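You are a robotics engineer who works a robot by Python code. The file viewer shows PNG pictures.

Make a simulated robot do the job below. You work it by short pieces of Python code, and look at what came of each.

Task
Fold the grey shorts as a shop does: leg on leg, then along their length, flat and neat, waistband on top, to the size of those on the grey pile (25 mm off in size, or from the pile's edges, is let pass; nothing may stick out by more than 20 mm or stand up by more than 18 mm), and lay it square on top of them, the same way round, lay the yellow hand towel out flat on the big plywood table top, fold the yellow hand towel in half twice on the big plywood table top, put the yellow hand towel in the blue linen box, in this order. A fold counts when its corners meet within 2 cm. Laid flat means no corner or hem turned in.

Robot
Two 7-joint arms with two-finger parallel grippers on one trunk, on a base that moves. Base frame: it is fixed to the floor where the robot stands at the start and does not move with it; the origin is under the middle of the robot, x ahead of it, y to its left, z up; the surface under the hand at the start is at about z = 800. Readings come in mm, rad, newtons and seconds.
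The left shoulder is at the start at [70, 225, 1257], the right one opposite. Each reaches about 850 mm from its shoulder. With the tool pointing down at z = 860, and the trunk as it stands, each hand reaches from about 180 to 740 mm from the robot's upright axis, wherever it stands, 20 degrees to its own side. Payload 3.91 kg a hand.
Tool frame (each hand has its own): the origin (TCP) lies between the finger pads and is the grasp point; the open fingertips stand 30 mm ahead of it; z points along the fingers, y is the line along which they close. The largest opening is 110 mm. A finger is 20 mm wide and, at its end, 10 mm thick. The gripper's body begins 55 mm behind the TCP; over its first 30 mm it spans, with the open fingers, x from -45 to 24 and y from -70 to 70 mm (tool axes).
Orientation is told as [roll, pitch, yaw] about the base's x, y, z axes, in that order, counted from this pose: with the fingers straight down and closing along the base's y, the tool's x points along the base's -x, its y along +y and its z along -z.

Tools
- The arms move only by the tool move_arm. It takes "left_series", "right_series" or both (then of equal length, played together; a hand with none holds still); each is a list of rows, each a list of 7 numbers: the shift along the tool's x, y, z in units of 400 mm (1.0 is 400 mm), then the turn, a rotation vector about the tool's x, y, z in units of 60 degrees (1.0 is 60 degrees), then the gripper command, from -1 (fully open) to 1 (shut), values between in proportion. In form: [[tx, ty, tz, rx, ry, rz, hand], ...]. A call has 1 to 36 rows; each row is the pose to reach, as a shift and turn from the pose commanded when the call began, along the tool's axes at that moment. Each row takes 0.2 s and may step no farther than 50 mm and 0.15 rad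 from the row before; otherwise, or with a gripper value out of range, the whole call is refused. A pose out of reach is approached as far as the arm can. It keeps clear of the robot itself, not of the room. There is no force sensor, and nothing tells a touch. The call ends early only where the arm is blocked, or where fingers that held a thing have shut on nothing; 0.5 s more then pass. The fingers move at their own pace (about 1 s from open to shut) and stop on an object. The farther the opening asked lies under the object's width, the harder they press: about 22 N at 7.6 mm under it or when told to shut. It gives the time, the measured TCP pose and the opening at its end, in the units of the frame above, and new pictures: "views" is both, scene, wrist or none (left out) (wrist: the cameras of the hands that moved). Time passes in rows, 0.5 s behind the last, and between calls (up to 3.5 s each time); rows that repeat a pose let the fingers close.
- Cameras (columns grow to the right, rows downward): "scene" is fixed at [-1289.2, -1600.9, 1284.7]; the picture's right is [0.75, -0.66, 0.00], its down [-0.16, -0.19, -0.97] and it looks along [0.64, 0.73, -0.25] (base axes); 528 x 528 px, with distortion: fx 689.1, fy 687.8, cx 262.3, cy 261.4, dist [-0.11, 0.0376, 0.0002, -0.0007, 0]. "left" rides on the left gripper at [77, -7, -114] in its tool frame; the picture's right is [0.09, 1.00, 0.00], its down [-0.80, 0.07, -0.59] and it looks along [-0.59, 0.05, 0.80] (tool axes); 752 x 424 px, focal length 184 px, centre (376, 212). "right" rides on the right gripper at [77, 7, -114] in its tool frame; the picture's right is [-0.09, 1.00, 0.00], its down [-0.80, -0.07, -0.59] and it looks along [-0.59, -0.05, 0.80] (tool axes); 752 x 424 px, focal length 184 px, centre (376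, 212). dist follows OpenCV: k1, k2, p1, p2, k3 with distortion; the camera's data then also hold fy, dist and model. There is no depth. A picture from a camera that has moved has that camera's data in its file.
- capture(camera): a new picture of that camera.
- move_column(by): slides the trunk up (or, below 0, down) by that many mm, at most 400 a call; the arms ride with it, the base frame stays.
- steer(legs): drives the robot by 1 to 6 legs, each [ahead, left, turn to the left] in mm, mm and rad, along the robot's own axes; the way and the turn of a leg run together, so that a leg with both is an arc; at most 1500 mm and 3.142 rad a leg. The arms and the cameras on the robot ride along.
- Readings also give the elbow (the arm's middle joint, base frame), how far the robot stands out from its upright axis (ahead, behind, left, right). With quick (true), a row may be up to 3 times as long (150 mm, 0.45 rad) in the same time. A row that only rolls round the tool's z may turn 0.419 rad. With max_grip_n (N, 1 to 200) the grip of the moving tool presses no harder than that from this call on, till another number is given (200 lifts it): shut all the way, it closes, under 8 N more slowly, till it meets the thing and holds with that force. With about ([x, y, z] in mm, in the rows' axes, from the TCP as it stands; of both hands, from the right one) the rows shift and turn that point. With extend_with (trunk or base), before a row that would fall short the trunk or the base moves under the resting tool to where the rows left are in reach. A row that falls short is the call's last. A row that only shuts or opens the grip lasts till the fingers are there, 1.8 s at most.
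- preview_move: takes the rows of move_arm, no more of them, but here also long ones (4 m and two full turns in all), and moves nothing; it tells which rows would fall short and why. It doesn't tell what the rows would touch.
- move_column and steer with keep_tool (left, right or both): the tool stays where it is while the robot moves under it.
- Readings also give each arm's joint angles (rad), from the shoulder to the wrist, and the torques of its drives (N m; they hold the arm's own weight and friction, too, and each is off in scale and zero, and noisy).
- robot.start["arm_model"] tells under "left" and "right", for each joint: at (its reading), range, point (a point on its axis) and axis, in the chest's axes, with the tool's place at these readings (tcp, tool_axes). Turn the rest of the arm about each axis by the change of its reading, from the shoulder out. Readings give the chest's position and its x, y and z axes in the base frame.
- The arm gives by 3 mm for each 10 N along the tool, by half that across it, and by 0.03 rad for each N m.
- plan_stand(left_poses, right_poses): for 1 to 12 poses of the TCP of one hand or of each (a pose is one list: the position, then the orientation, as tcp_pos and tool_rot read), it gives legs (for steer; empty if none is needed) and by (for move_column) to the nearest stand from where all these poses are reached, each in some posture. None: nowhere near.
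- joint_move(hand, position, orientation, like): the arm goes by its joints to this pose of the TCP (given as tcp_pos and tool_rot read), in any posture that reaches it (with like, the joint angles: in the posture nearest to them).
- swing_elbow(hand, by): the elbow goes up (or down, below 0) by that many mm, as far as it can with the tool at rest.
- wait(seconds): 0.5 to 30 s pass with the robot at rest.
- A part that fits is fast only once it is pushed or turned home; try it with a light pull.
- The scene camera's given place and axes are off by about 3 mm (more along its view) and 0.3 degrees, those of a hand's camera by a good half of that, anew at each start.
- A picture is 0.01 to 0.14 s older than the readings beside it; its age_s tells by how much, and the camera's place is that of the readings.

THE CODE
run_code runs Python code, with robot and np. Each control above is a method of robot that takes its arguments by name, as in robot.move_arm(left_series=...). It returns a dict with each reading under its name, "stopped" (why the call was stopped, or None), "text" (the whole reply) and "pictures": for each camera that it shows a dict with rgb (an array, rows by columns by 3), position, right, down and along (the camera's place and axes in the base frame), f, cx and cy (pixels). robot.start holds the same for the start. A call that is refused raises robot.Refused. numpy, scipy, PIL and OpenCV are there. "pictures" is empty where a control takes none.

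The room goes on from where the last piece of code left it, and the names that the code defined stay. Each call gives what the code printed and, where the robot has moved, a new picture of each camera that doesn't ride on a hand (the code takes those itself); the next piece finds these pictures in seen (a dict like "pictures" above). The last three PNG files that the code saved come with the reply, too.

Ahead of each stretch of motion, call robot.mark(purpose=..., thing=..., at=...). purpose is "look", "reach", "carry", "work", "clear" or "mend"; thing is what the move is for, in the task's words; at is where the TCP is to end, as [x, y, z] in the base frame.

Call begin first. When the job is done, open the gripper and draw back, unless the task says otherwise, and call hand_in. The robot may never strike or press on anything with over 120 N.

Request:
begin()

```text
The code runs in /workdir/runs/start0.
clock: 0.0
left_tcp_pos: [444.7, 253.9, 1145.5]
left_tool_rot: [0.0, 0.0, 0.0]
left_opening: 110.0
left_joint angles: [-0.487, 2.417, 0.675, 1.958, -1.248, 0.656, 2.557]
left_joint torques: [11.19, 3.92, 6.09, -4.06, -0.14, 0.14, 0.02]
left_elbow: [193.0, 414.0, 1456.0]
right_tcp_pos: [406.0, -178.9, 1053.6]
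right_tool_rot: [-0.002, 0.002, 0.002]
right_opening: 110.0
right_joint angles: [2.101, 0.808, -1.967, 2.124, -1.382, 0.302, 2.841]
right_joint torques: [12.34, -2.33, 7.56, -2.12, -0.03, 0.23, -0.04]
right_elbow: [264.0, -429.0, 1362.0]
trunk travel left (down, up): [-752.0, 188.0]
robot x, y, heading: [-0.7, -6.2, 0.0]
stands out: [500.0, 260.0, 500.0, 500.0]
chest position: [4.6, 0.2, 1256.8]
chest axes: [[1.0, 0.0, -0.0037], [0.0, 1.0, -0.0002], [0.0037, 0.0002, 1.0]]
at 0 s; pictures: scene
```

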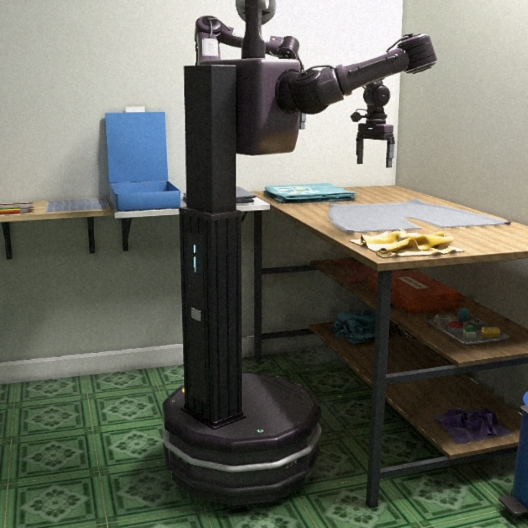

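```python
from PIL import Image
import cv2, json
print(robot.start.keys())
print(robot.start['text'] if 'text' in robot.start else '')
print(robot.start['arm_model'])
def save(p,name,scale=1):
    im=Image.fromarray(p['rgb'].astype(np.uint8))
    if scale!=1: im=im.resize((int(im.width*scale),int(im.height*scale)),Image.LANCZOS)
    im.save(name)
P0={}
for c in ['scene','left','right']:
    r=robot.capture(camera=c)
    p=r['pictures'][c]; P0[c]=p
    print(c,{k:v for k,v in p.items() if k!='rgb'})
    save(p,f'{c}0.png',2)
```

```text
dict_keys(['stopped', 'text', 'clock', 'left_tcp_pos', 'left_tool_rot', 'left_opening', 'left_joint angles', 'left_joint torques', 'left_elbow', 'right_tcp_pos', 'right_tool_rot', 'right_opening', 'right_joint angles', 'right_joint torques', 'right_elbow', 'trunk travel left (down, up)', 'robot x, y, heading', 'stands out', 'chest position', 'chest axes', 'pictures', 'arm_model'])
clock: 0.0
left_tcp_pos: [444.7, 253.9, 1145.5]
left_tool_rot: [0.0, 0.0, 0.0]
left_opening: 110.0
left_joint angles: [-0.487, 2.417, 0.675, 1.958, -1.248, 0.656, 2.557]
left_joint torques: [11.19, 3.92, 6.09, -4.06, -0.14, 0.14, 0.02]
left_elbow: [193.0, 414.0, 1456.0]
right_tcp_pos: [406.0, -178.9, 1053.6]
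right_tool_rot: [-0.002, 0.002, 0.002]
right_opening: 110.0
right_joint angles: [2.101, 0.808, -1.967, 2.124, -1.382, 0.302, 2.841]
right_joint torques: [12.34, -2.33, 7.56, -2.12, -0.03, 0.23, -0.04]
right_elbow: [264.0, -429.0, 1362.0]
trunk travel left (down, up): [-752.0, 188.0]
robot x, y, heading: [-0.7, -6.2, 0.0]
stands out: [500.0, 260.0, 500.0, 500.0]
chest position: [4.6, 0.2, 1256.8]
chest axes: [[1.0, 0.0, -0.0037], [0.0, 1.0, -0.0002], [0.0037, 0.0002, 1.0]]
{'left': {'at': [-0.48677, 2.41711, 0.67457, 1.95843, -1.24704, 0.65677, 2.55726], 'range': [[-1.15192, 2.96706], [-0.40143, 2.56563], [-2.56563, 2.56563], [0.03491, 2.51327], [-1.46608, 1.46608], [-2.00713, 2.00713], [-3.00197, 3.00197]], 'point': [[65.4, 154.8, 0.5], [65.4, 224.8, 0.5], [96.7, 284.4, 60.2], [187.4, 414.2, 199.5], [396.3, 228.2, 141.3], [434.9, 253.4, 82.2], [435.3, 253.5, 27.2]], 'axis': [[0.0, -1.0, -0.0002], [0.8855, 0.0001, -0.4646], [-0.3479, -0.6627, -0.6632], [0.3126, 0.5849, -0.7484], [-0.6562, -0.4367, -0.6154], [-0.5517, 0.8341, -0.0037], [-0.0072, -0.0004, 1.0]], 'slides': [False, False, False, False, False, False, False], 'tcp': [436.2, 253.5, -107.8], 'tool_axes': [[-1.0, 0.0, -0.0072], [0.0, 1.0, 0.0004], [0.0072, 0.0004, -1.0]]}, 'right': {'at': [2.1012, 0.80844, -1.96699, 2.12337, -1.38248, 0.30177, 2.84122], 'range': [[-1.15192, 2.96706], [-0.40143, 2.56563], [-2.56563, 2.56563], [0.03491, 2.51327], [-1.46608, 1.46608], [-2.00713, 2.00713], [-3.00197, 3.00197]], 'point': [[65.4, -155.2, 0.4], [65.4, -225.2, 0.4], [118.9, -290.3, 32.0], [259.1, -429.5, 106.0], [375.4, -172.3, 61.3], [397.1, -179.0, -10.1], [397.4, -179.1, -65.1]], 'axis': [[0.0, -1.0, -0.0002], [0.5091, 0.0002, -0.8607], [0.5945, -0.7232, 0.3515], [-0.2295, 0.2663, 0.9362], [0.9105, -0.2811, 0.3032], [0.2948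, 0.9555, 0.0005], [0.0062, -0.0014, -1.0]], 'slides': [False, False, False, False, False, False, False], 'tcp': [398.3, -179.2, -200.1], 'tool_axes': [[-1.0, -0.0011, -0.0062], [-0.0011, 1.0, -0.0014], [0.0062, -0.0014, -1.0]]}}
scene {'position': array([-1289.2, -1600.9,  1284.7]), 'right': array([ 0.7541, -0.6567,  0.    ]), 'down': array([-0.1635, -0.1877, -0.9685]), 'along': array([ 0.636 ,  0.7304, -0.2489]), 'f': 689.1, 'cx': 262.3, 'cy': 261.4, 'fy': 687.8, 'dist': array([-0.11  ,  0.0376,  0.0002, -0.0007,  0.    ]), 'model': 'radial', 'age_s': 0.125}
left {'position': array([ 368.2,  246.4, 1259.6]), 'right': array([-0.0879,  0.9961, -0.0012]), 'down': array([0.8008, 0.0714, 0.5947]), 'along': array([ 0.5924,  0.0513, -0.804 ]), 'f': 184.2, 'cx': 376.0, 'cy': 212.0, 'age_s': 0.131}
right {'position': array([ 329. , -171.9, 1168.4]), 'right': array([ 0.0871,  0.9962, -0.003 ]), 'down': array([ 0.8014, -0.0682,  0.5942]), 'along': array([ 0.5917, -0.0543, -0.8043]), 'f': 184.2, 'cx': 376.0, 'cy': 212.0, 'age_s': 0.102}
at 0 s; pictures: scene0.png, left0.png, right0.png
```

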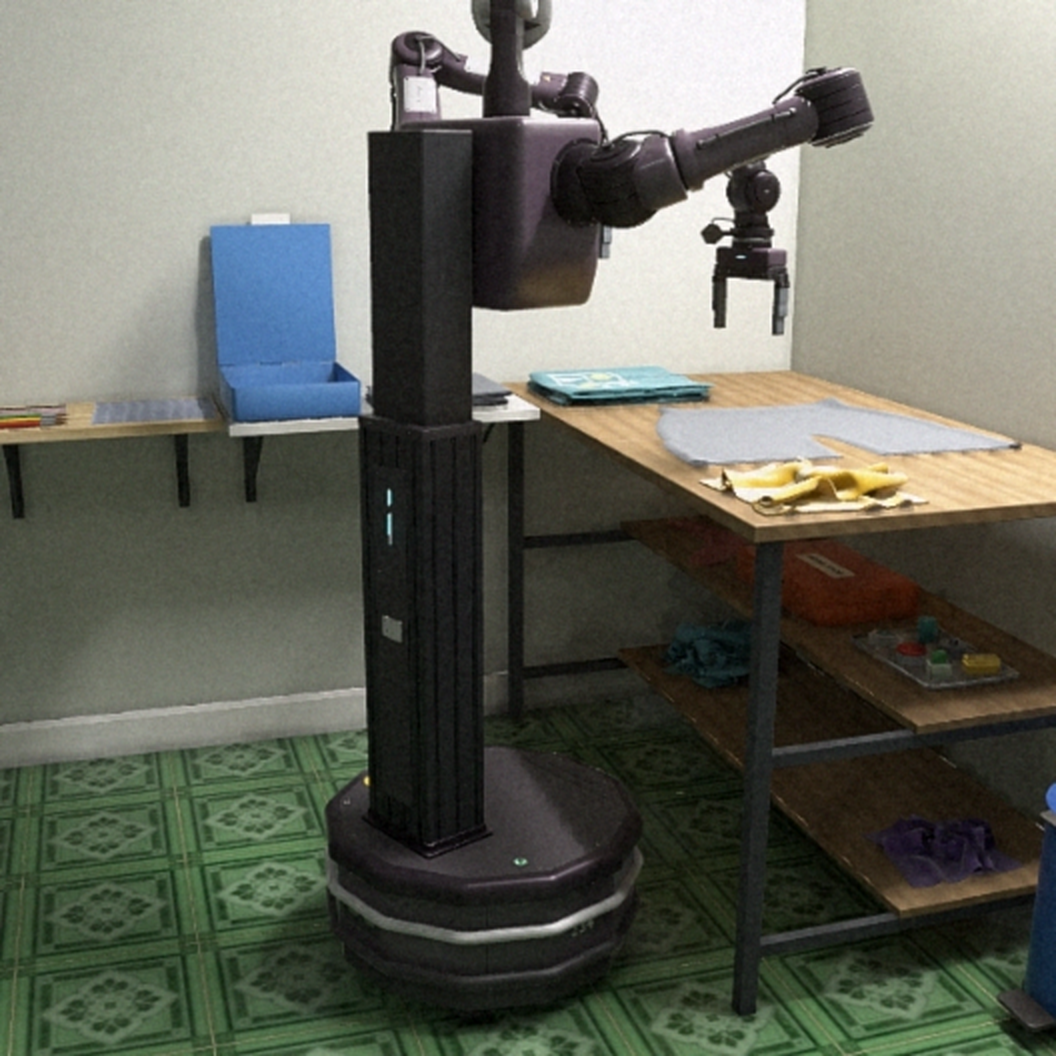

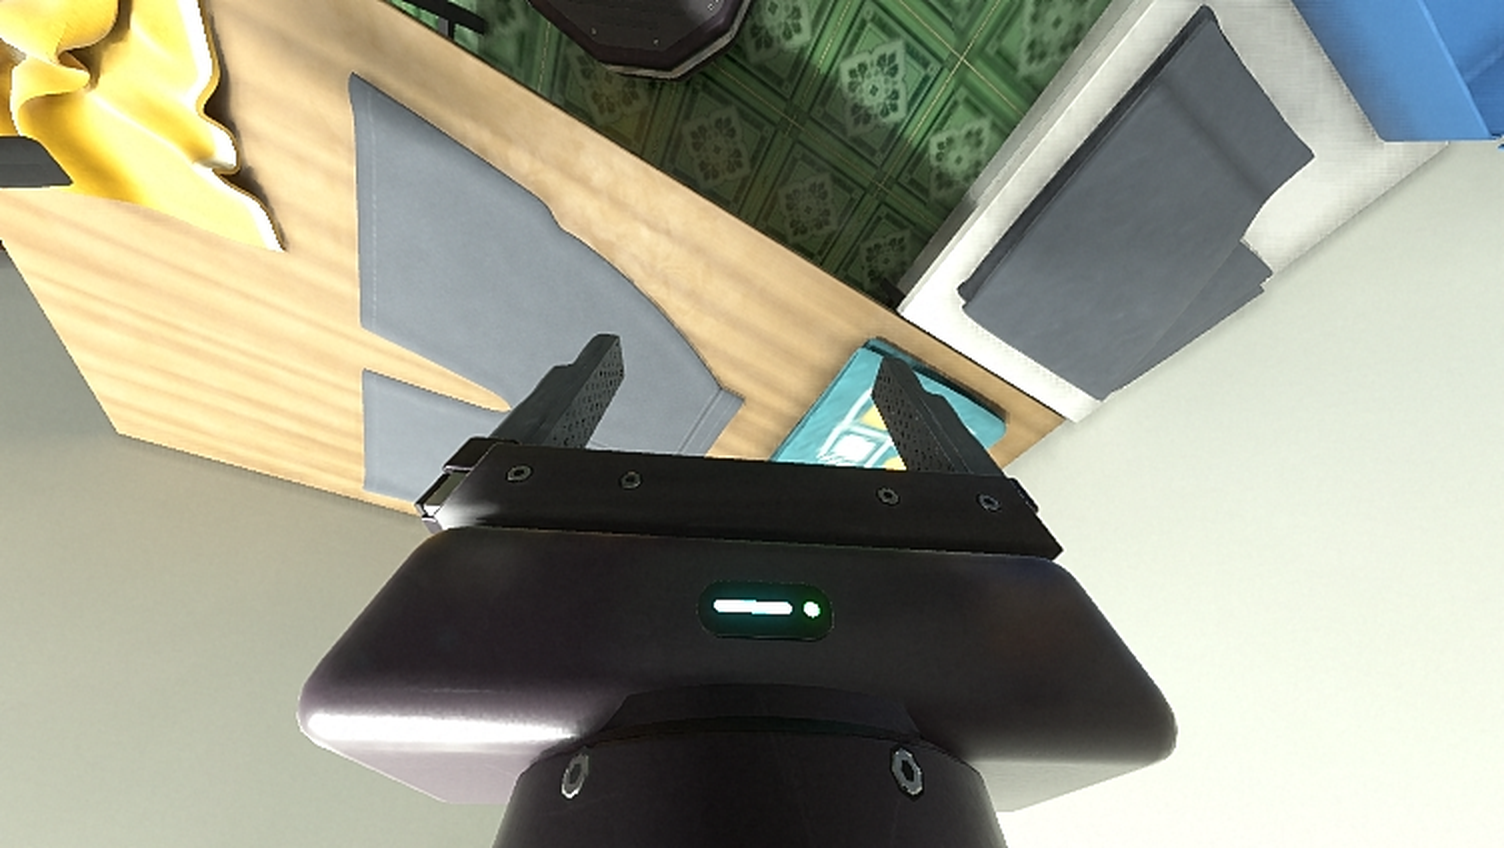

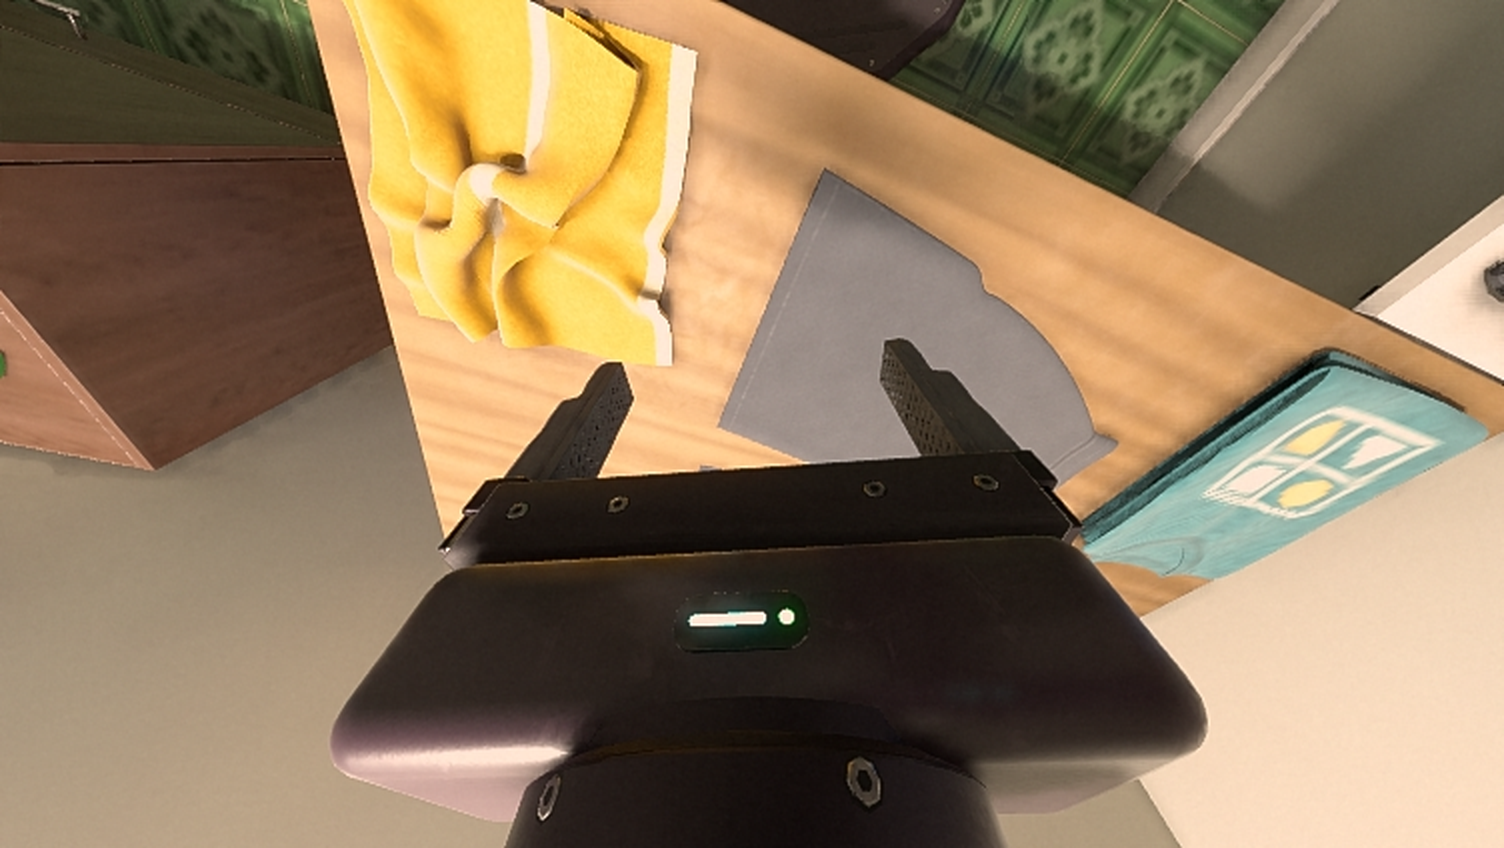

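```python
from PIL import ImageDraw
def proj(p,X):
    X=np.asarray(X,float); d=X-p['position']
    x=d@p['right']; y=d@p['down']; z=d@p['along']
    z=np.where(z<1e-3,np.nan,z)
    x=x/z;y=y/z
    if 'dist' in p:
        k1,k2,p1,p2,k3=p['dist']; r2=x*x+y*y
        f=1+k1*r2+k2*r2**2+k3*r2**3
        x,y=x*f+2*p1*x*y+p2*(r2+2*x*x), y*f+p1*(r2+2*y*y)+2*p2*x*y
    return np.stack([p['f']*x+p['cx'],p.get('fy',p['f'])*y+p['cy']],-1)
def ray(p,u,v):
    x=(u-p['cx'])/p['f']; y=(v-p['cy'])/p.get('fy',p['f'])
    if 'dist' in p:
        K=np.array([[p['f'],0,p['cx']],[0,p['fy'],p['cy']],[0,0,1]])
        x,y=cv2.undistortPoints(np.array([[[u,v]]],float),K,p['dist'])[0,0]
    d=x*p['right']+y*p['down']+p['along']; return d/np.linalg.norm(d)
def hit(p,u,v,z=800):
    d=ray(p,u,v); return p['position']+d*(z-p['position'][2])/d[2]
def tri(obs):
    A=np.zeros((3,3));b=np.zeros(3)
    for p,u,v in obs:
        d=ray(p,u,v);M=np.eye(3)-np.outer(d,d);A+=M;b+=M@p['position']
    X=np.linalg.solve(A,b)
    return X,[np.round(proj(p,X)-[u,v],1) for p,u,v in obs]
def ortho(p,xr,yr,z=800,s=1.0,name=None,grid=100,fr=None):
    # picture: up = +x, left = +y ; s px per mm ; fr=(origin,angle) optional frame
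    W=int((yr[1]-yr[0])*s);H=int((xr[1]-xr[0])*s)
    xs=xr[1]-(np.arange(H)+.5)/s; ys=yr[1]-(np.arange(W)+.5)/s
    Y,X=np.meshgrid(ys,xs)
    if fr is not None:
        o,a=fr; X,Y=o[0]+np.cos(a)*X-np.sin(a)*Y,o[1]+np.sin(a)*X+np.cos(a)*Y
    uv=proj(p,np.stack([X,Y,np.full_like(X,z)],-1)); uv=np.nan_to_num(uv,nan=-10).astype(np.float32)
    im=cv2.remap(p['rgb'].astype(np.uint8),uv[...,0],uv[...,1],cv2.INTER_CUBIC)
    im=Image.fromarray(im); 
    if grid:
        d=ImageDraw.Draw(im,'RGBA')
        for x in np.arange(np.ceil(xr[0]/grid)*grid,xr[1],grid):
            d.line([(0,(xr[1]-x)*s),(W,(xr[1]-x)*s)],fill=(255,0,0,70)); d.text((2,(xr[1]-x)*s),f'{x:.0f}',fill=(255,0,0))
        for y in np.arange(np.ceil(yr[0]/grid)*grid,yr[1],grid):
            d.line([((yr[1]-y)*s,0),((yr[1]-y)*s,H)],fill=(255,0,0,70)); d.text(((yr[1]-y)*s+2,2),f'{y:.0f}',fill=(255,0,0))
    if name: im.save(name)
    return im
for c in P0: ortho(P0[c],(-300,1400),(-900,1200),s=0.6,name=f'o_{c}.png')
```

```text
at 0 s; pictures: o_scene.png, o_left.png, o_right.png
```

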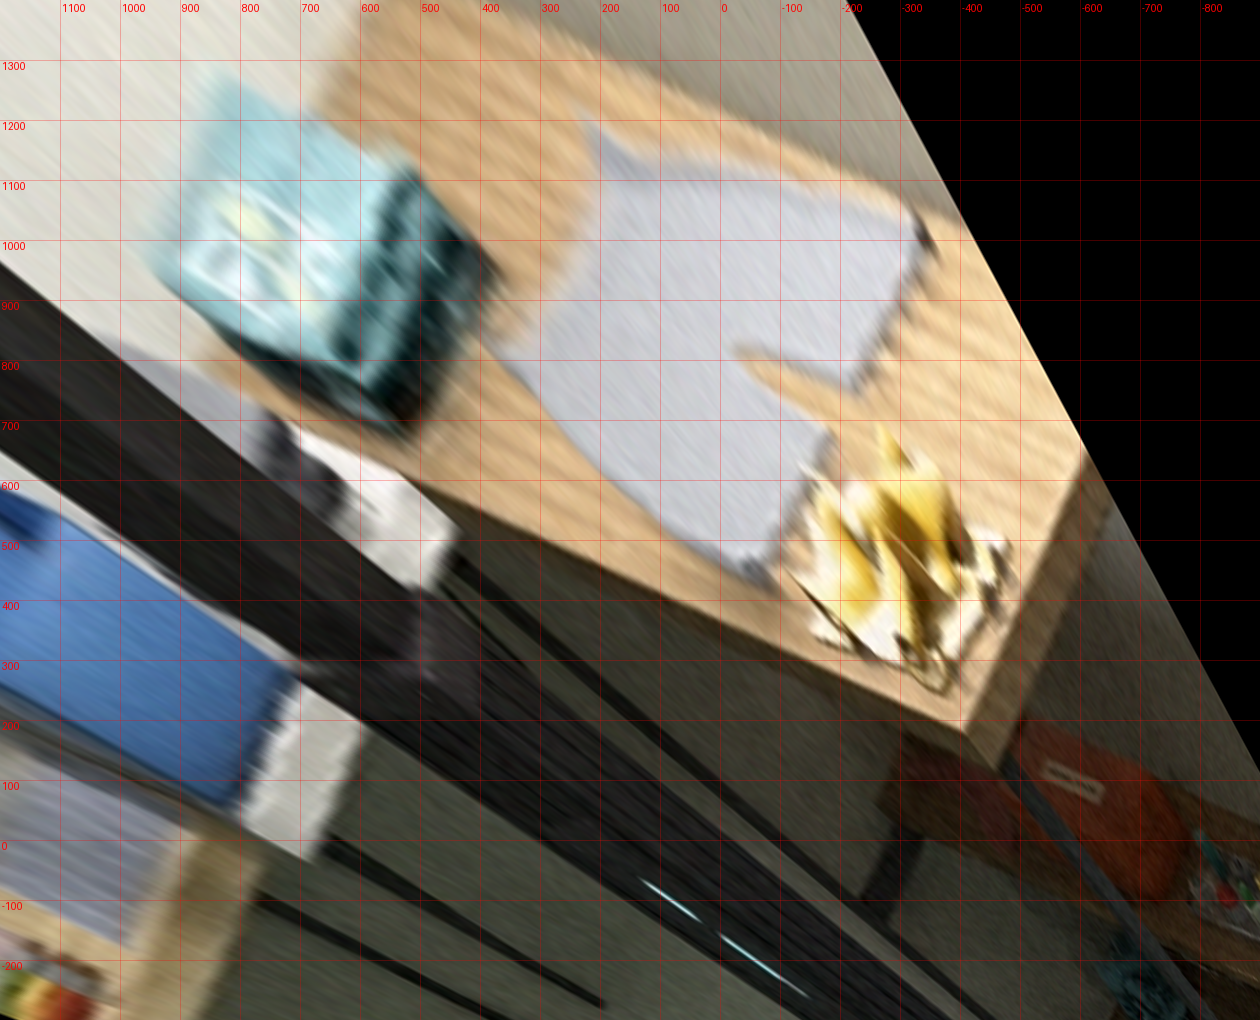

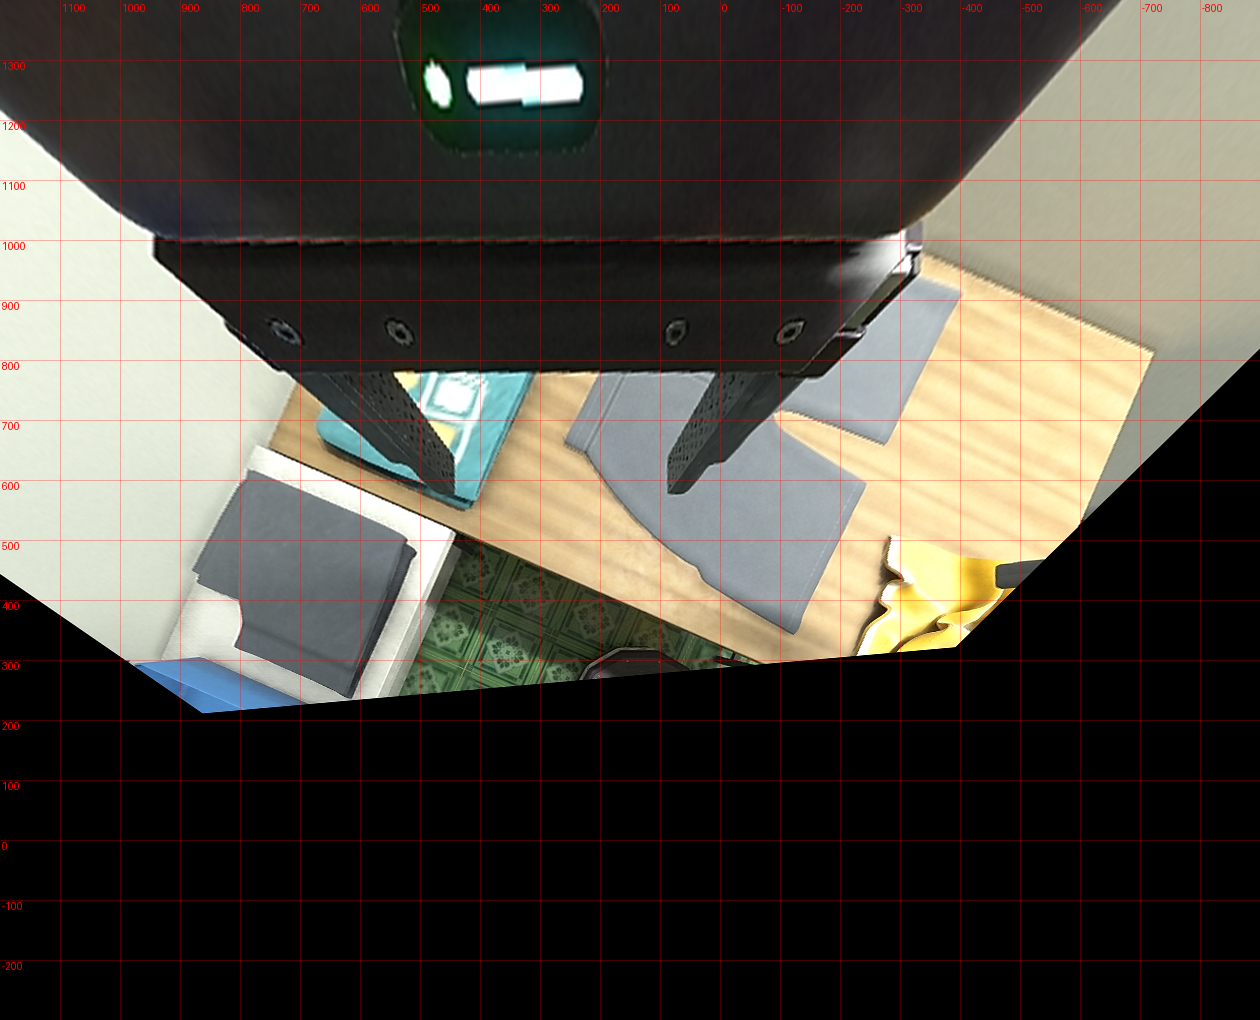

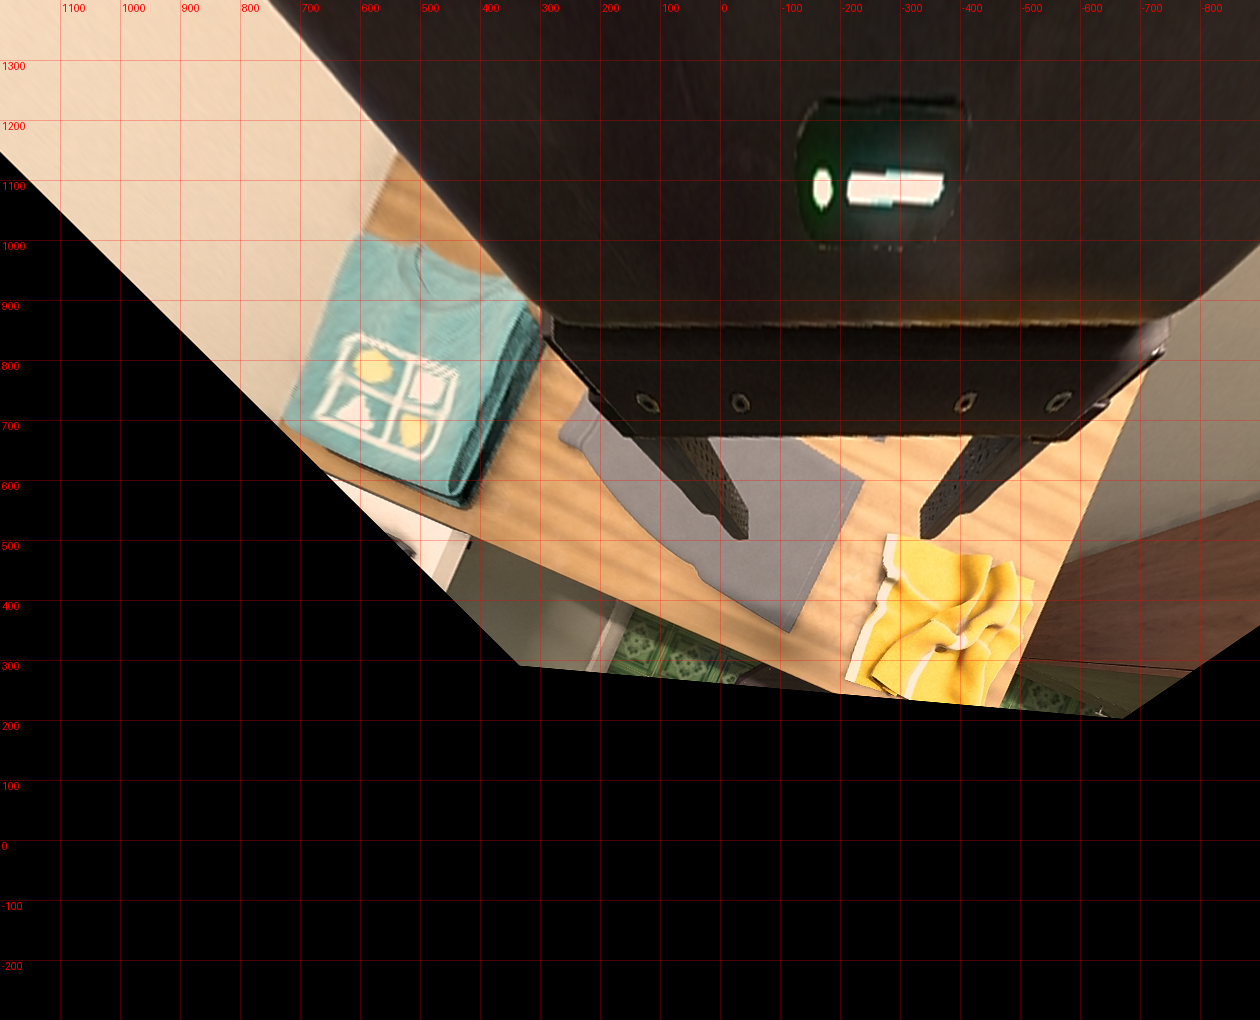

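```python
import time
L,R,S=P0['left'],P0['right'],P0['scene']
print(tri([(L,354/2,73/2),(R,826/2,169/2)]))
print(tri([(L,361/2,325/2),(R,720/2,426/2)]))
print(tri([(L,743/2,398/2),(R,1117/2,441/2)]))
print(tri([(L,283/2,250/2),(R,672/2,365/2)]))
print('shelf corner',tri([(L,898/2,311/2),(R,1353/2,309/2)]))
print('shelf corner',tri([(L,898/2,311/2),(S,539/2,409/2)]))
for c in [(385,0),(700,182),(1060,412)]: print(hit(L,c[0]/2,c[1]/2,805))
for c in [(720,0),(1100,188),(1500,380)]: print(hit(R,c[0]/2,c[1]/2,805))
a=np.radians(-22.6); FR=((0,0),a)
ortho(L,(-100,500),(550,1100),z=815,s=2,name='a.png',fr=FR,grid=50)
ortho(L,(250,1100),(-400,700),z=805,s=1.2,name='b.png',fr=FR)
Image.fromarray(S['rgb']).crop((80,90,400,260)).resize((1600,850),Image.LANCZOS).save('c.png')
```

```text
(array([ 344.19950752, -114.53130748,  807.52014537]), [array([0.2, 0.7]), array([ 0. , -0.7])])
(array([ 590.26514302, -234.53225333,  809.6044977 ]), [array([-0.2,  0.7]), array([ 0.1, -0.8])])
(array([657.84392626, 257.80736314, 807.29511502]), [array([-0.2,  0.5]), array([ 0.2, -0.7])])
(array([ 505.42235374, -275.4343341 ,  808.44865305]), [array([-0.1,  0.6]), array([ 0. , -0.7])])
shelf corner (array([519.71229431, 453.49804935, 777.80963501]), [array([ 0.1, -0.3]), array([-0.2,  0.4])])
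shelf corner (array([510.48121918, 430.59309734, 822.10715327]), [array([-2.1,  1.5]), array([-1.4, -0.1])])
[294.32333903 -66.35156787 805.        ]
[398.17689768 194.56367881 805.        ]
[639.96847074 732.64588979 805.        ]
[ 246.39634885 -187.12531988  805.        ]
[378.13330436 112.76184899 805.        ]
[606.42057274 643.05853175 805.        ]
at 0 s; pictures: a.png, b.png, c.png
```

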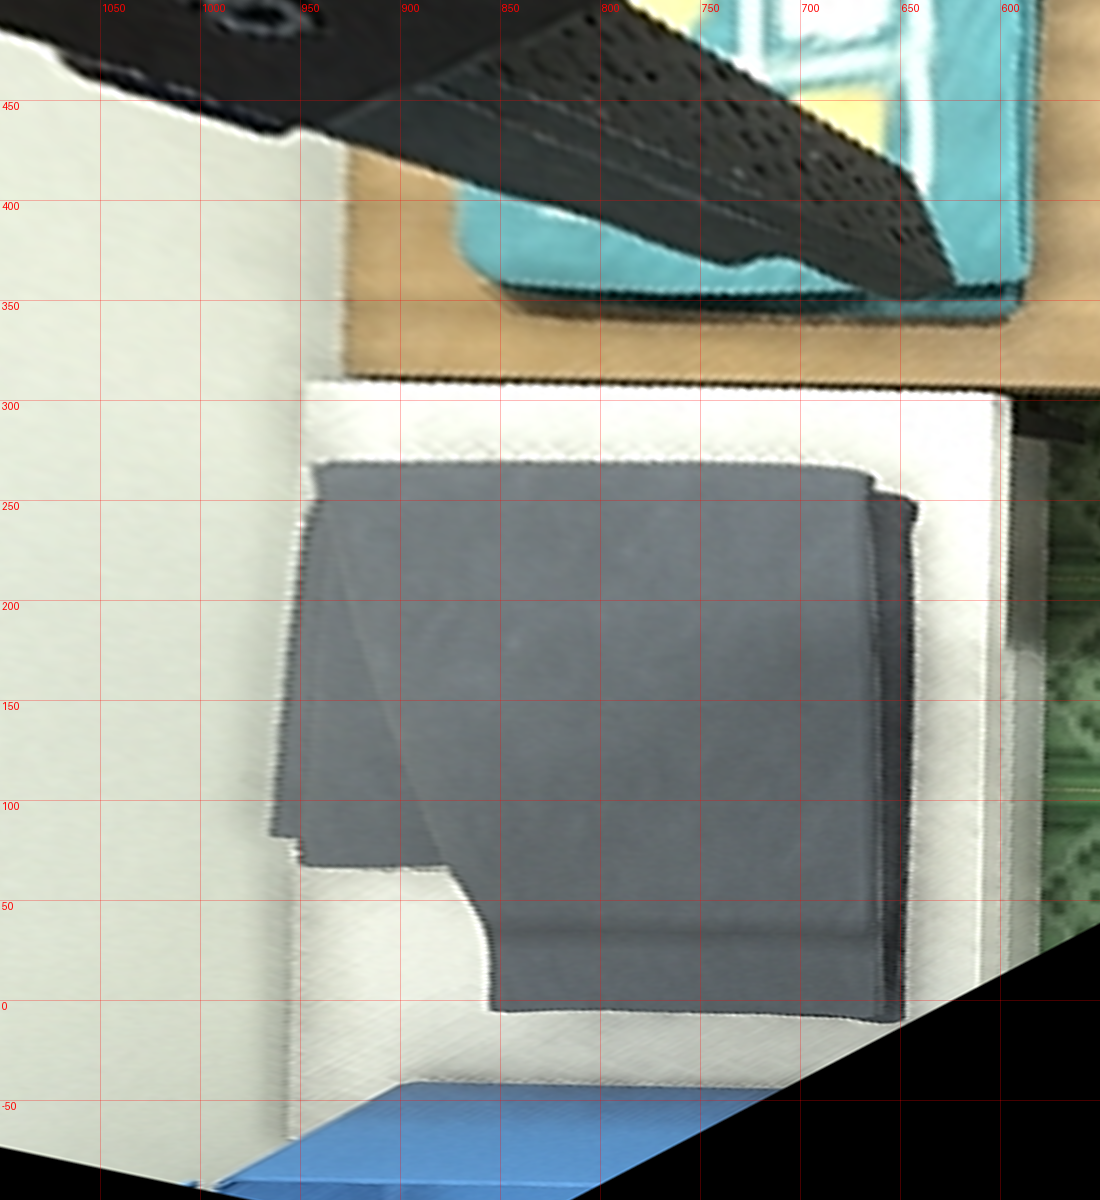

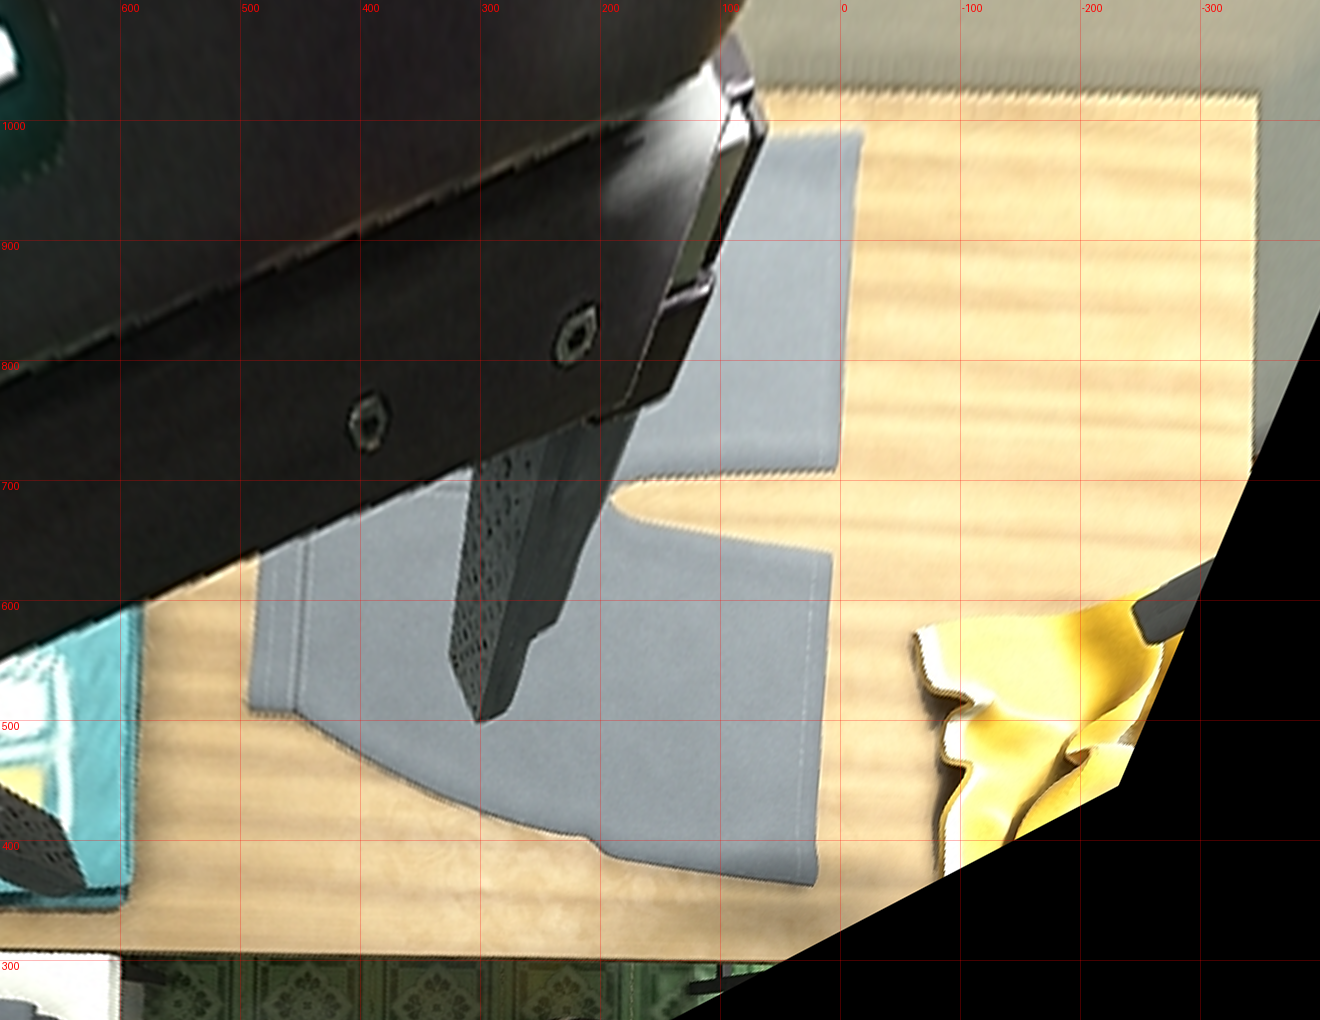

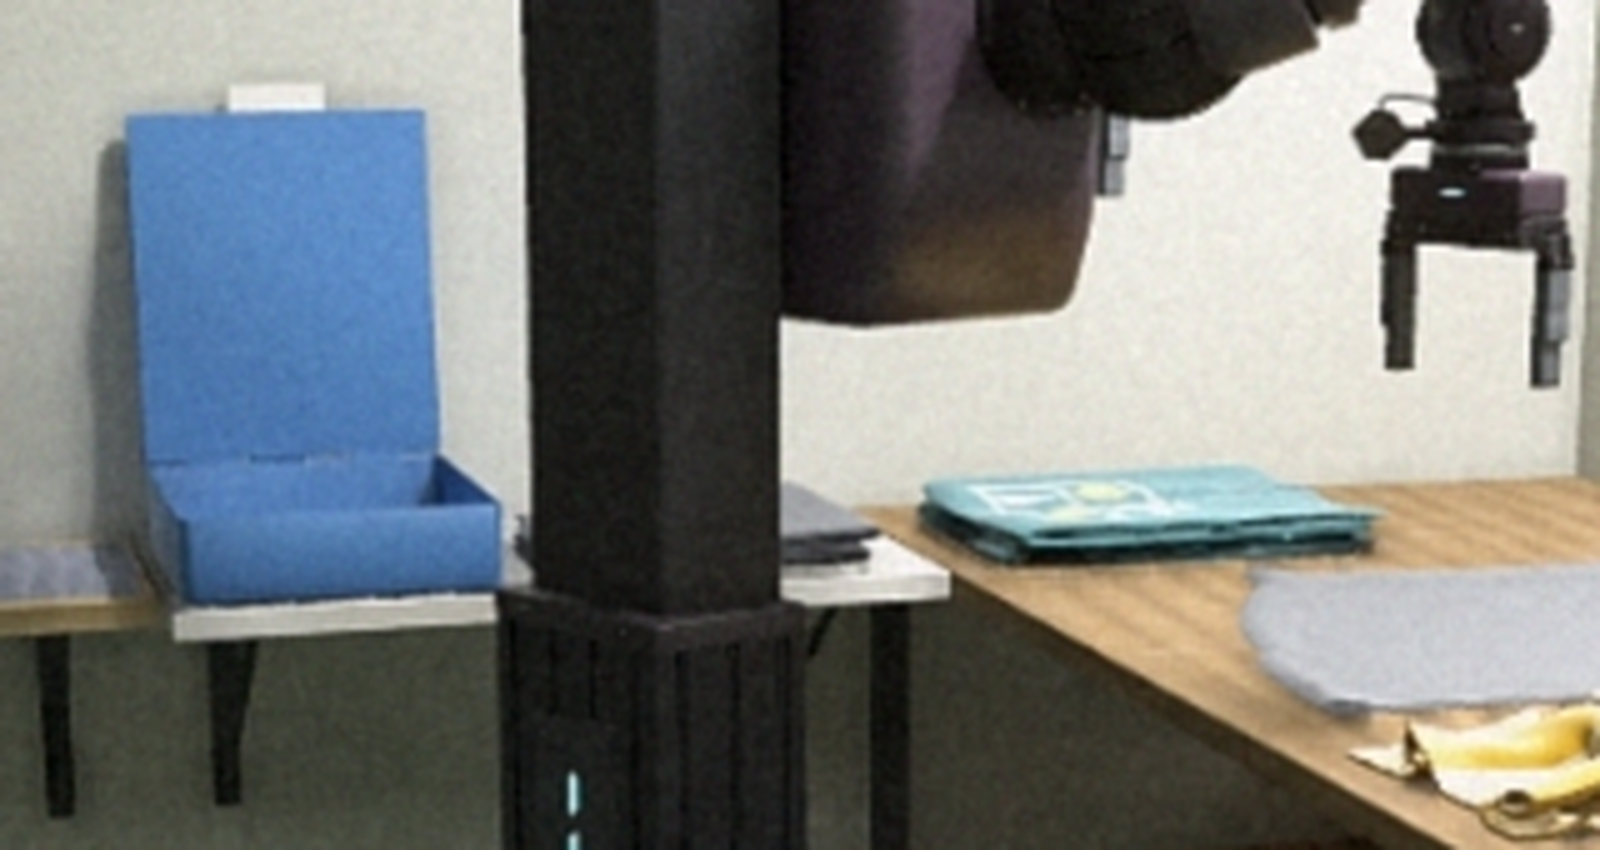

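```python
def avgcap(c,n=6):
    ps=[robot.capture(camera=c)['pictures'][c] for _ in range(n)]
    p=dict(ps[-1]); p['rgb']=np.mean([q['rgb'].astype(float) for q in ps],0).round().astype(np.uint8); return p
S=avgcap('scene',8)
def crop(p,box,s,name,gamma=1.0,step=10):
    im=Image.fromarray((255*(p['rgb']/255.)**gamma).astype(np.uint8)).crop(box); im=im.resize((int(im.width*s),int(im.height*s)),Image.BICUBIC)
    d=ImageDraw.Draw(im,'RGBA')
    for x in range((box[0]//step+1)*step,box[2],step):
        X=(x-box[0]+.5)*s; d.line([(X,0),(X,6)],fill=(255,0,0)); d.text((X-8,7),str(x),fill=(255,0,0))
    for y in range((box[1]//step+1)*step,box[3],step):
        Y=(y-box[1]+.5)*s; d.line([(0,Y),(6,Y)],fill=(255,0,0)); d.text((8,Y-5),str(y),fill=(255,0,0))
    im.save(name)
crop(S,(150,240,528,528),4,'a.png',0.55,20)
crop(S,(230,130,528,290),5,'b.png',1,10)
crop(S,(90,90,290,260),7,'c.png',0.8,10)
print(robot.capture(camera='scene')['clock'])
```

```text
Traceback (most recent call last):
  File "code4", line 17, in <module>
    print(robot.capture(camera='scene')['clock'])
          ~~~~~~~~~~~~~~~~~~~~~~~~~~~~~^^^^^^^^^
KeyError: 'clock'
at 0 s; pictures: a.png, b.png, c.png
```

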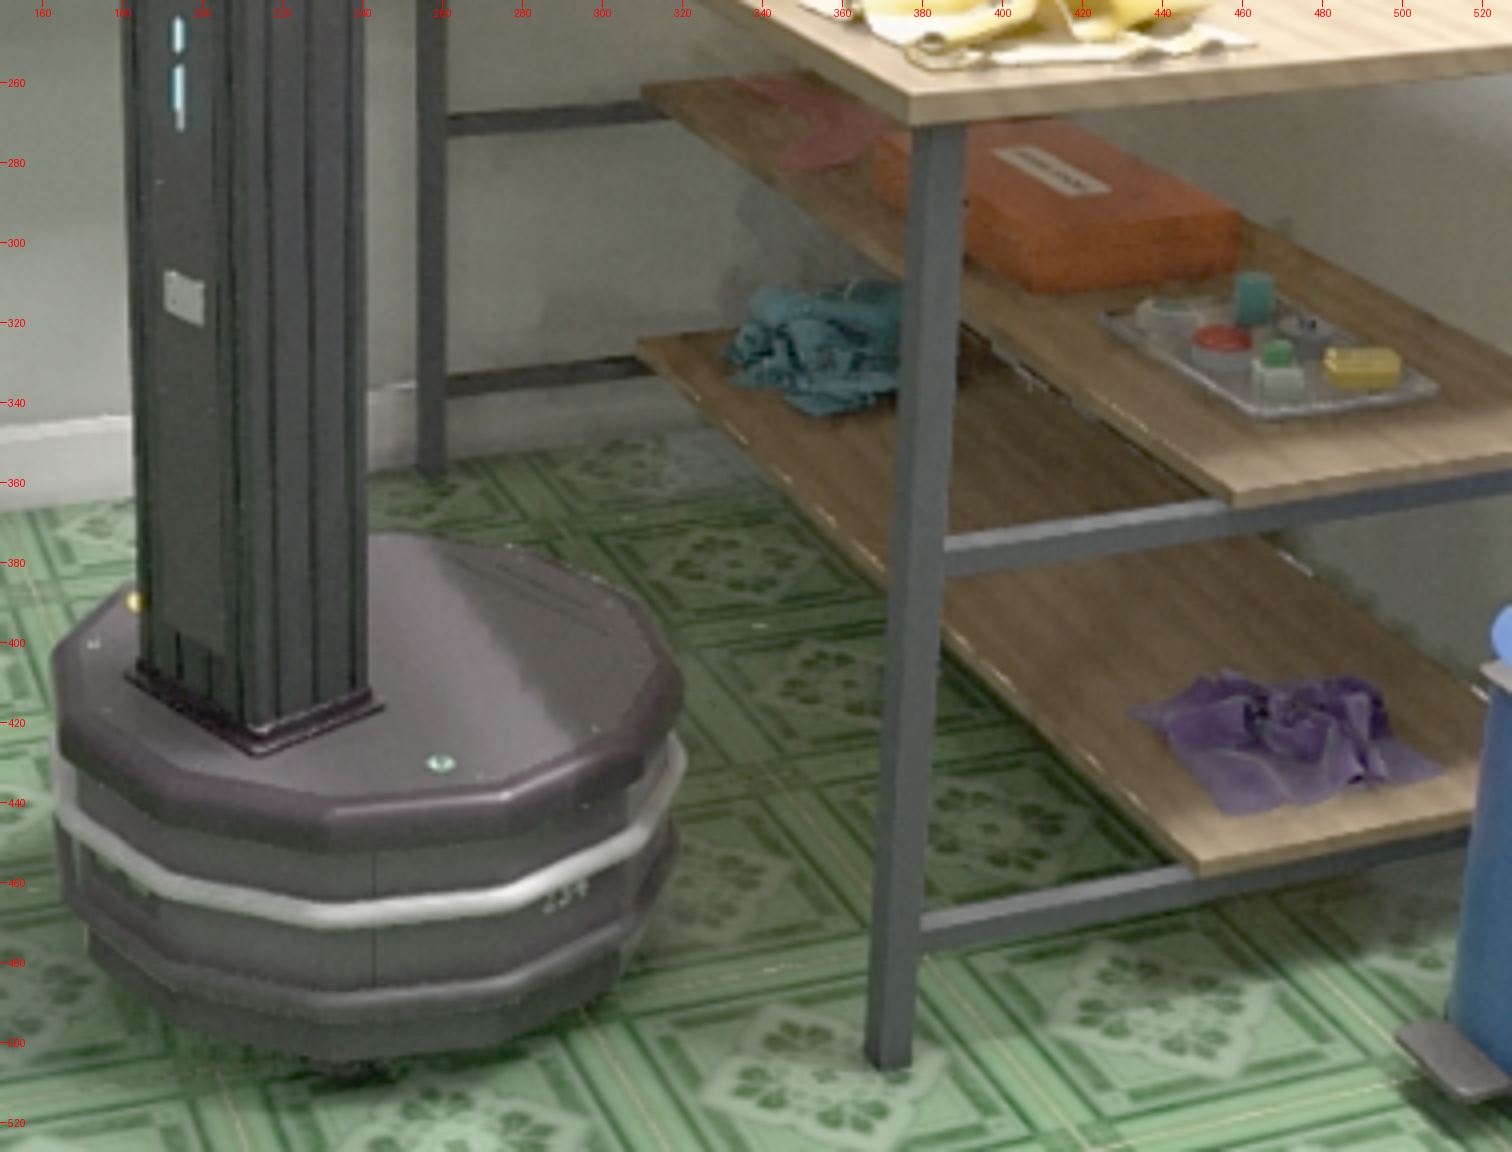

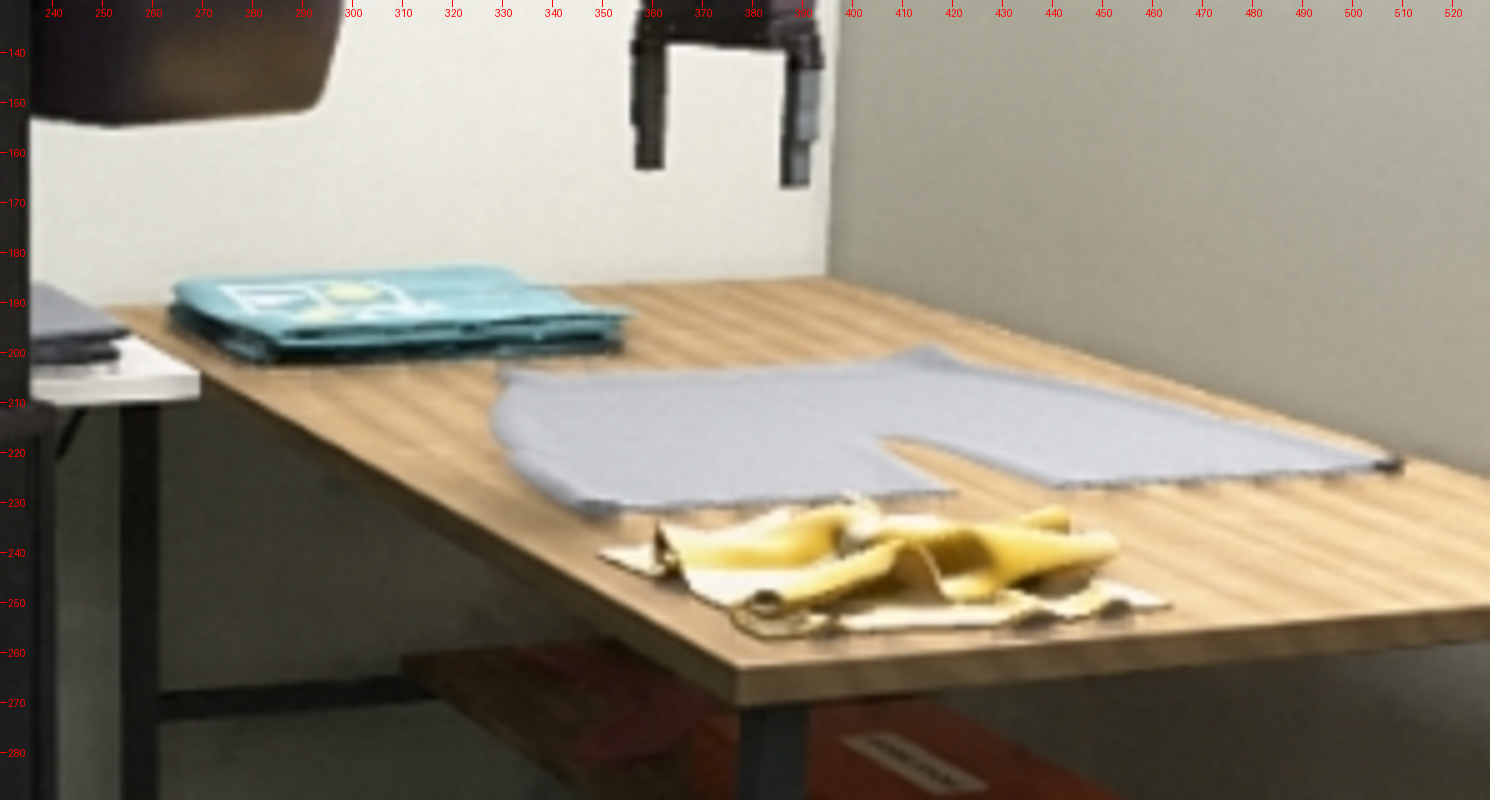

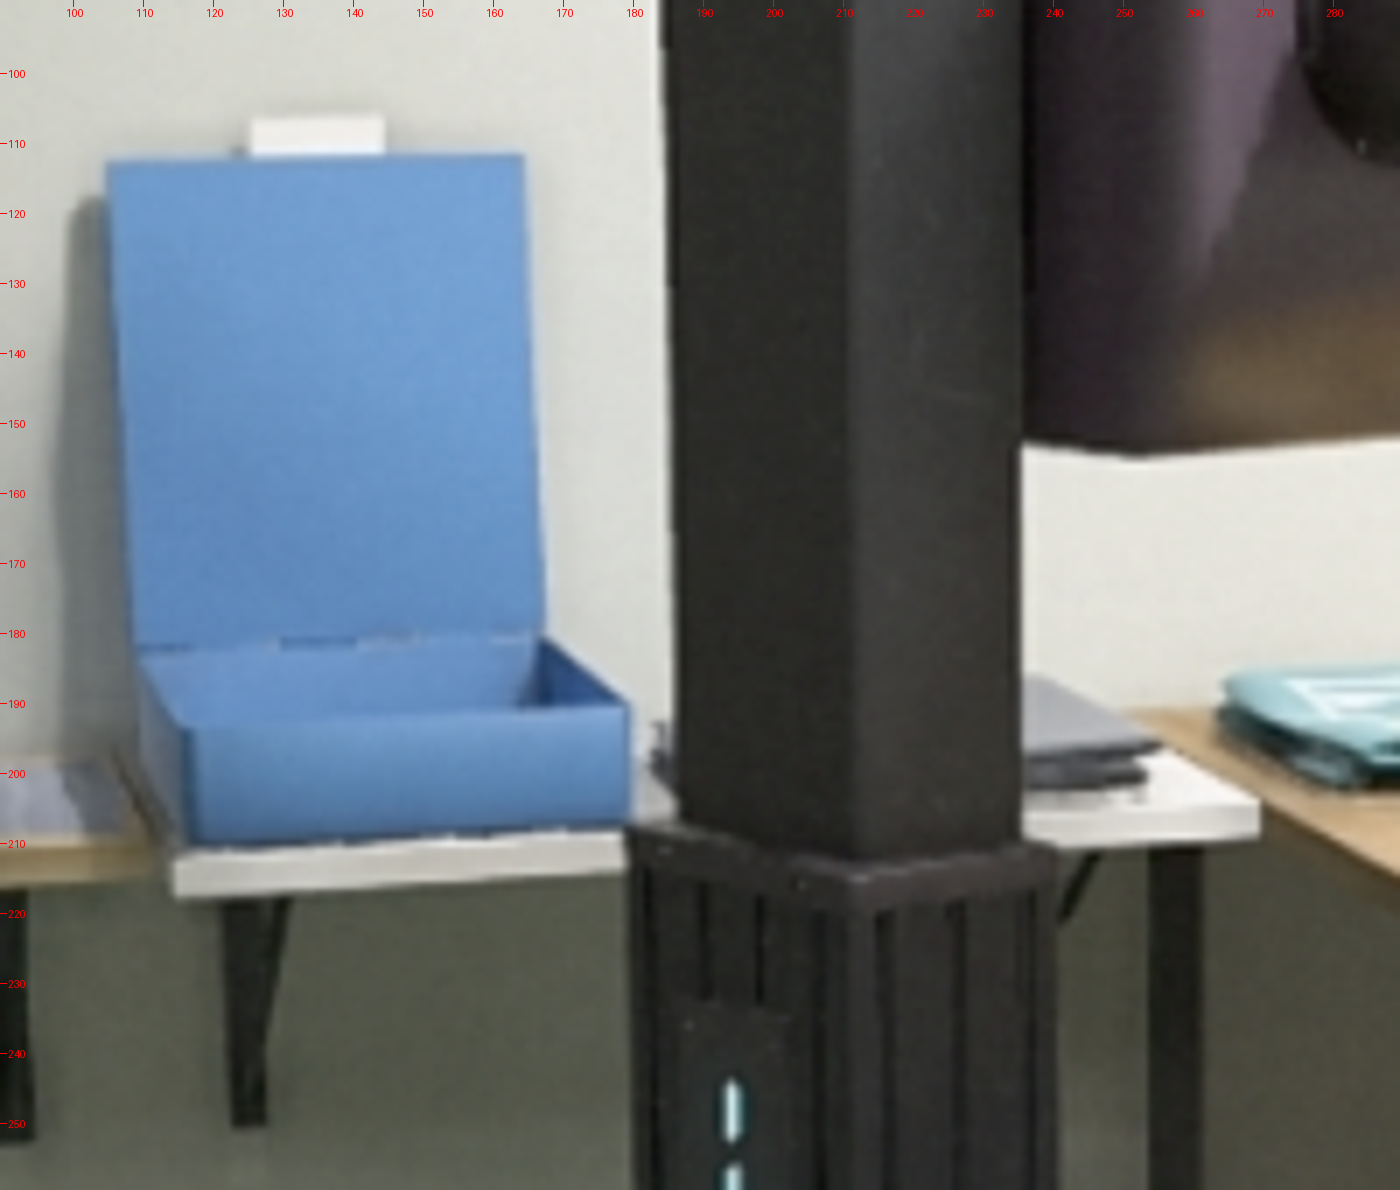

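```python
from scipy.spatial.transform import Rotation as Rot
from scipy.optimize import least_squares
A=np.radians(-23.0); FR=((0,0),A)
RT=Rot.from_rotvec([0,0,A]).as_matrix()
def T2B(p): return RT@np.asarray(p,float)
def B2T(p): return RT.T@np.asarray(p,float)
Lh=avgcap('left',4); Rh=avgcap('right',4)
crop(Lh,(150,10,400,260),5,'a.png',1,10)
crop(Lh,(430,0,700,230),5,'b.png',1,10)
pts=[((406,-178.9+60,1023.6),(359.3,163.2)),((406,-178.9-60,1023.6),(388.5,166.8)),
     ((344.2,-114.5,807),(346,232)),((590.3,-234.5,807),(421,227.7)),((657.8,257.8,807),(329,203))]
for X,uv in pts: print(proj(S,X)-uv)
def adj(p,w):
    q=dict(p); M=Rot.from_rotvec(w).as_matrix()
    for k in ['right','down','along']: q[k]=M@p[k]
    return q
f=lambda w: np.concatenate([proj(adj(S,w),X)-uv for X,uv in pts]+[w*100])
WS=least_squares(f,np.zeros(3)).x; print(np.degrees(WS),f(WS).round(1))
S2=adj(S,WS)
def hitT(p,u,v,axis,val):
    d=B2T(ray(p,u,v)); o=B2T(p['position']); return o+d*(val-o[axis])/d[axis]
print('table corner',B2T(hit(S2,377,262.5,803)), 'far',B2T(hit(S2,395,184.7,803)))
print('leg foot',B2T(hit(S2,370,507,0)),'far leg foot',B2T(hit(S2,256,358,0)))
vv=B2T(hit(S2,370,507,0))[1]
print('shelf low',hitT(S2,449,455,1,vv),'shelf up',hitT(S2,458,363,1,vv))
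print('waist far',B2T(hit(S2,415,198.5,805)),'far hem',B2T(hit(S2,510,222.5,805)),B2T(hit(S2,441,227,805)),'crotch',B2T(hit(S2,404.5,217,805)))
print('col',hit(S2,214,426,260),hit(S2,243,414,260),hit(S2,182,409,260))
```

```text
[-2.95017845  5.13321064]
[-3.17585988  5.05614312]
[-5.32371238  3.87552913]
[-4.68165835  3.80936086]
[-3.95795041  6.66356012]
[-0.17596358  0.3881675   0.29761109] [ 1.   0.2  0.8  0.1 -1.3 -0.9 -0.6 -1.1 -0.   1.9 -0.3  0.7  0.5]
table corner [ 286.07177047 -350.46699591  803.        ] far [1029.96276059  924.40530832  803.        ]
leg foot [ 319.63872389 -316.61198325    0.        ] far leg foot [337.71213229 942.2961991    0.        ]
shelf low [ 592.84005766 -316.61198325  131.45894883] shelf up [ 596.27576767 -316.61198325  449.75390459]
waist far [913.98328616 535.12692378 805.        ] far hem [980.70803758 -12.10228636 805.        ] [703.57775088  -4.16338352 805.        ] crotch [671.70678971 189.99924704 805.        ]
col [-163.21455209  -62.49364105  260.        ] [-45.87286379 -59.35251504 260.        ] [-173.14384404   95.91406038  260.        ]
at 0 s; pictures: a.png, b.png
```

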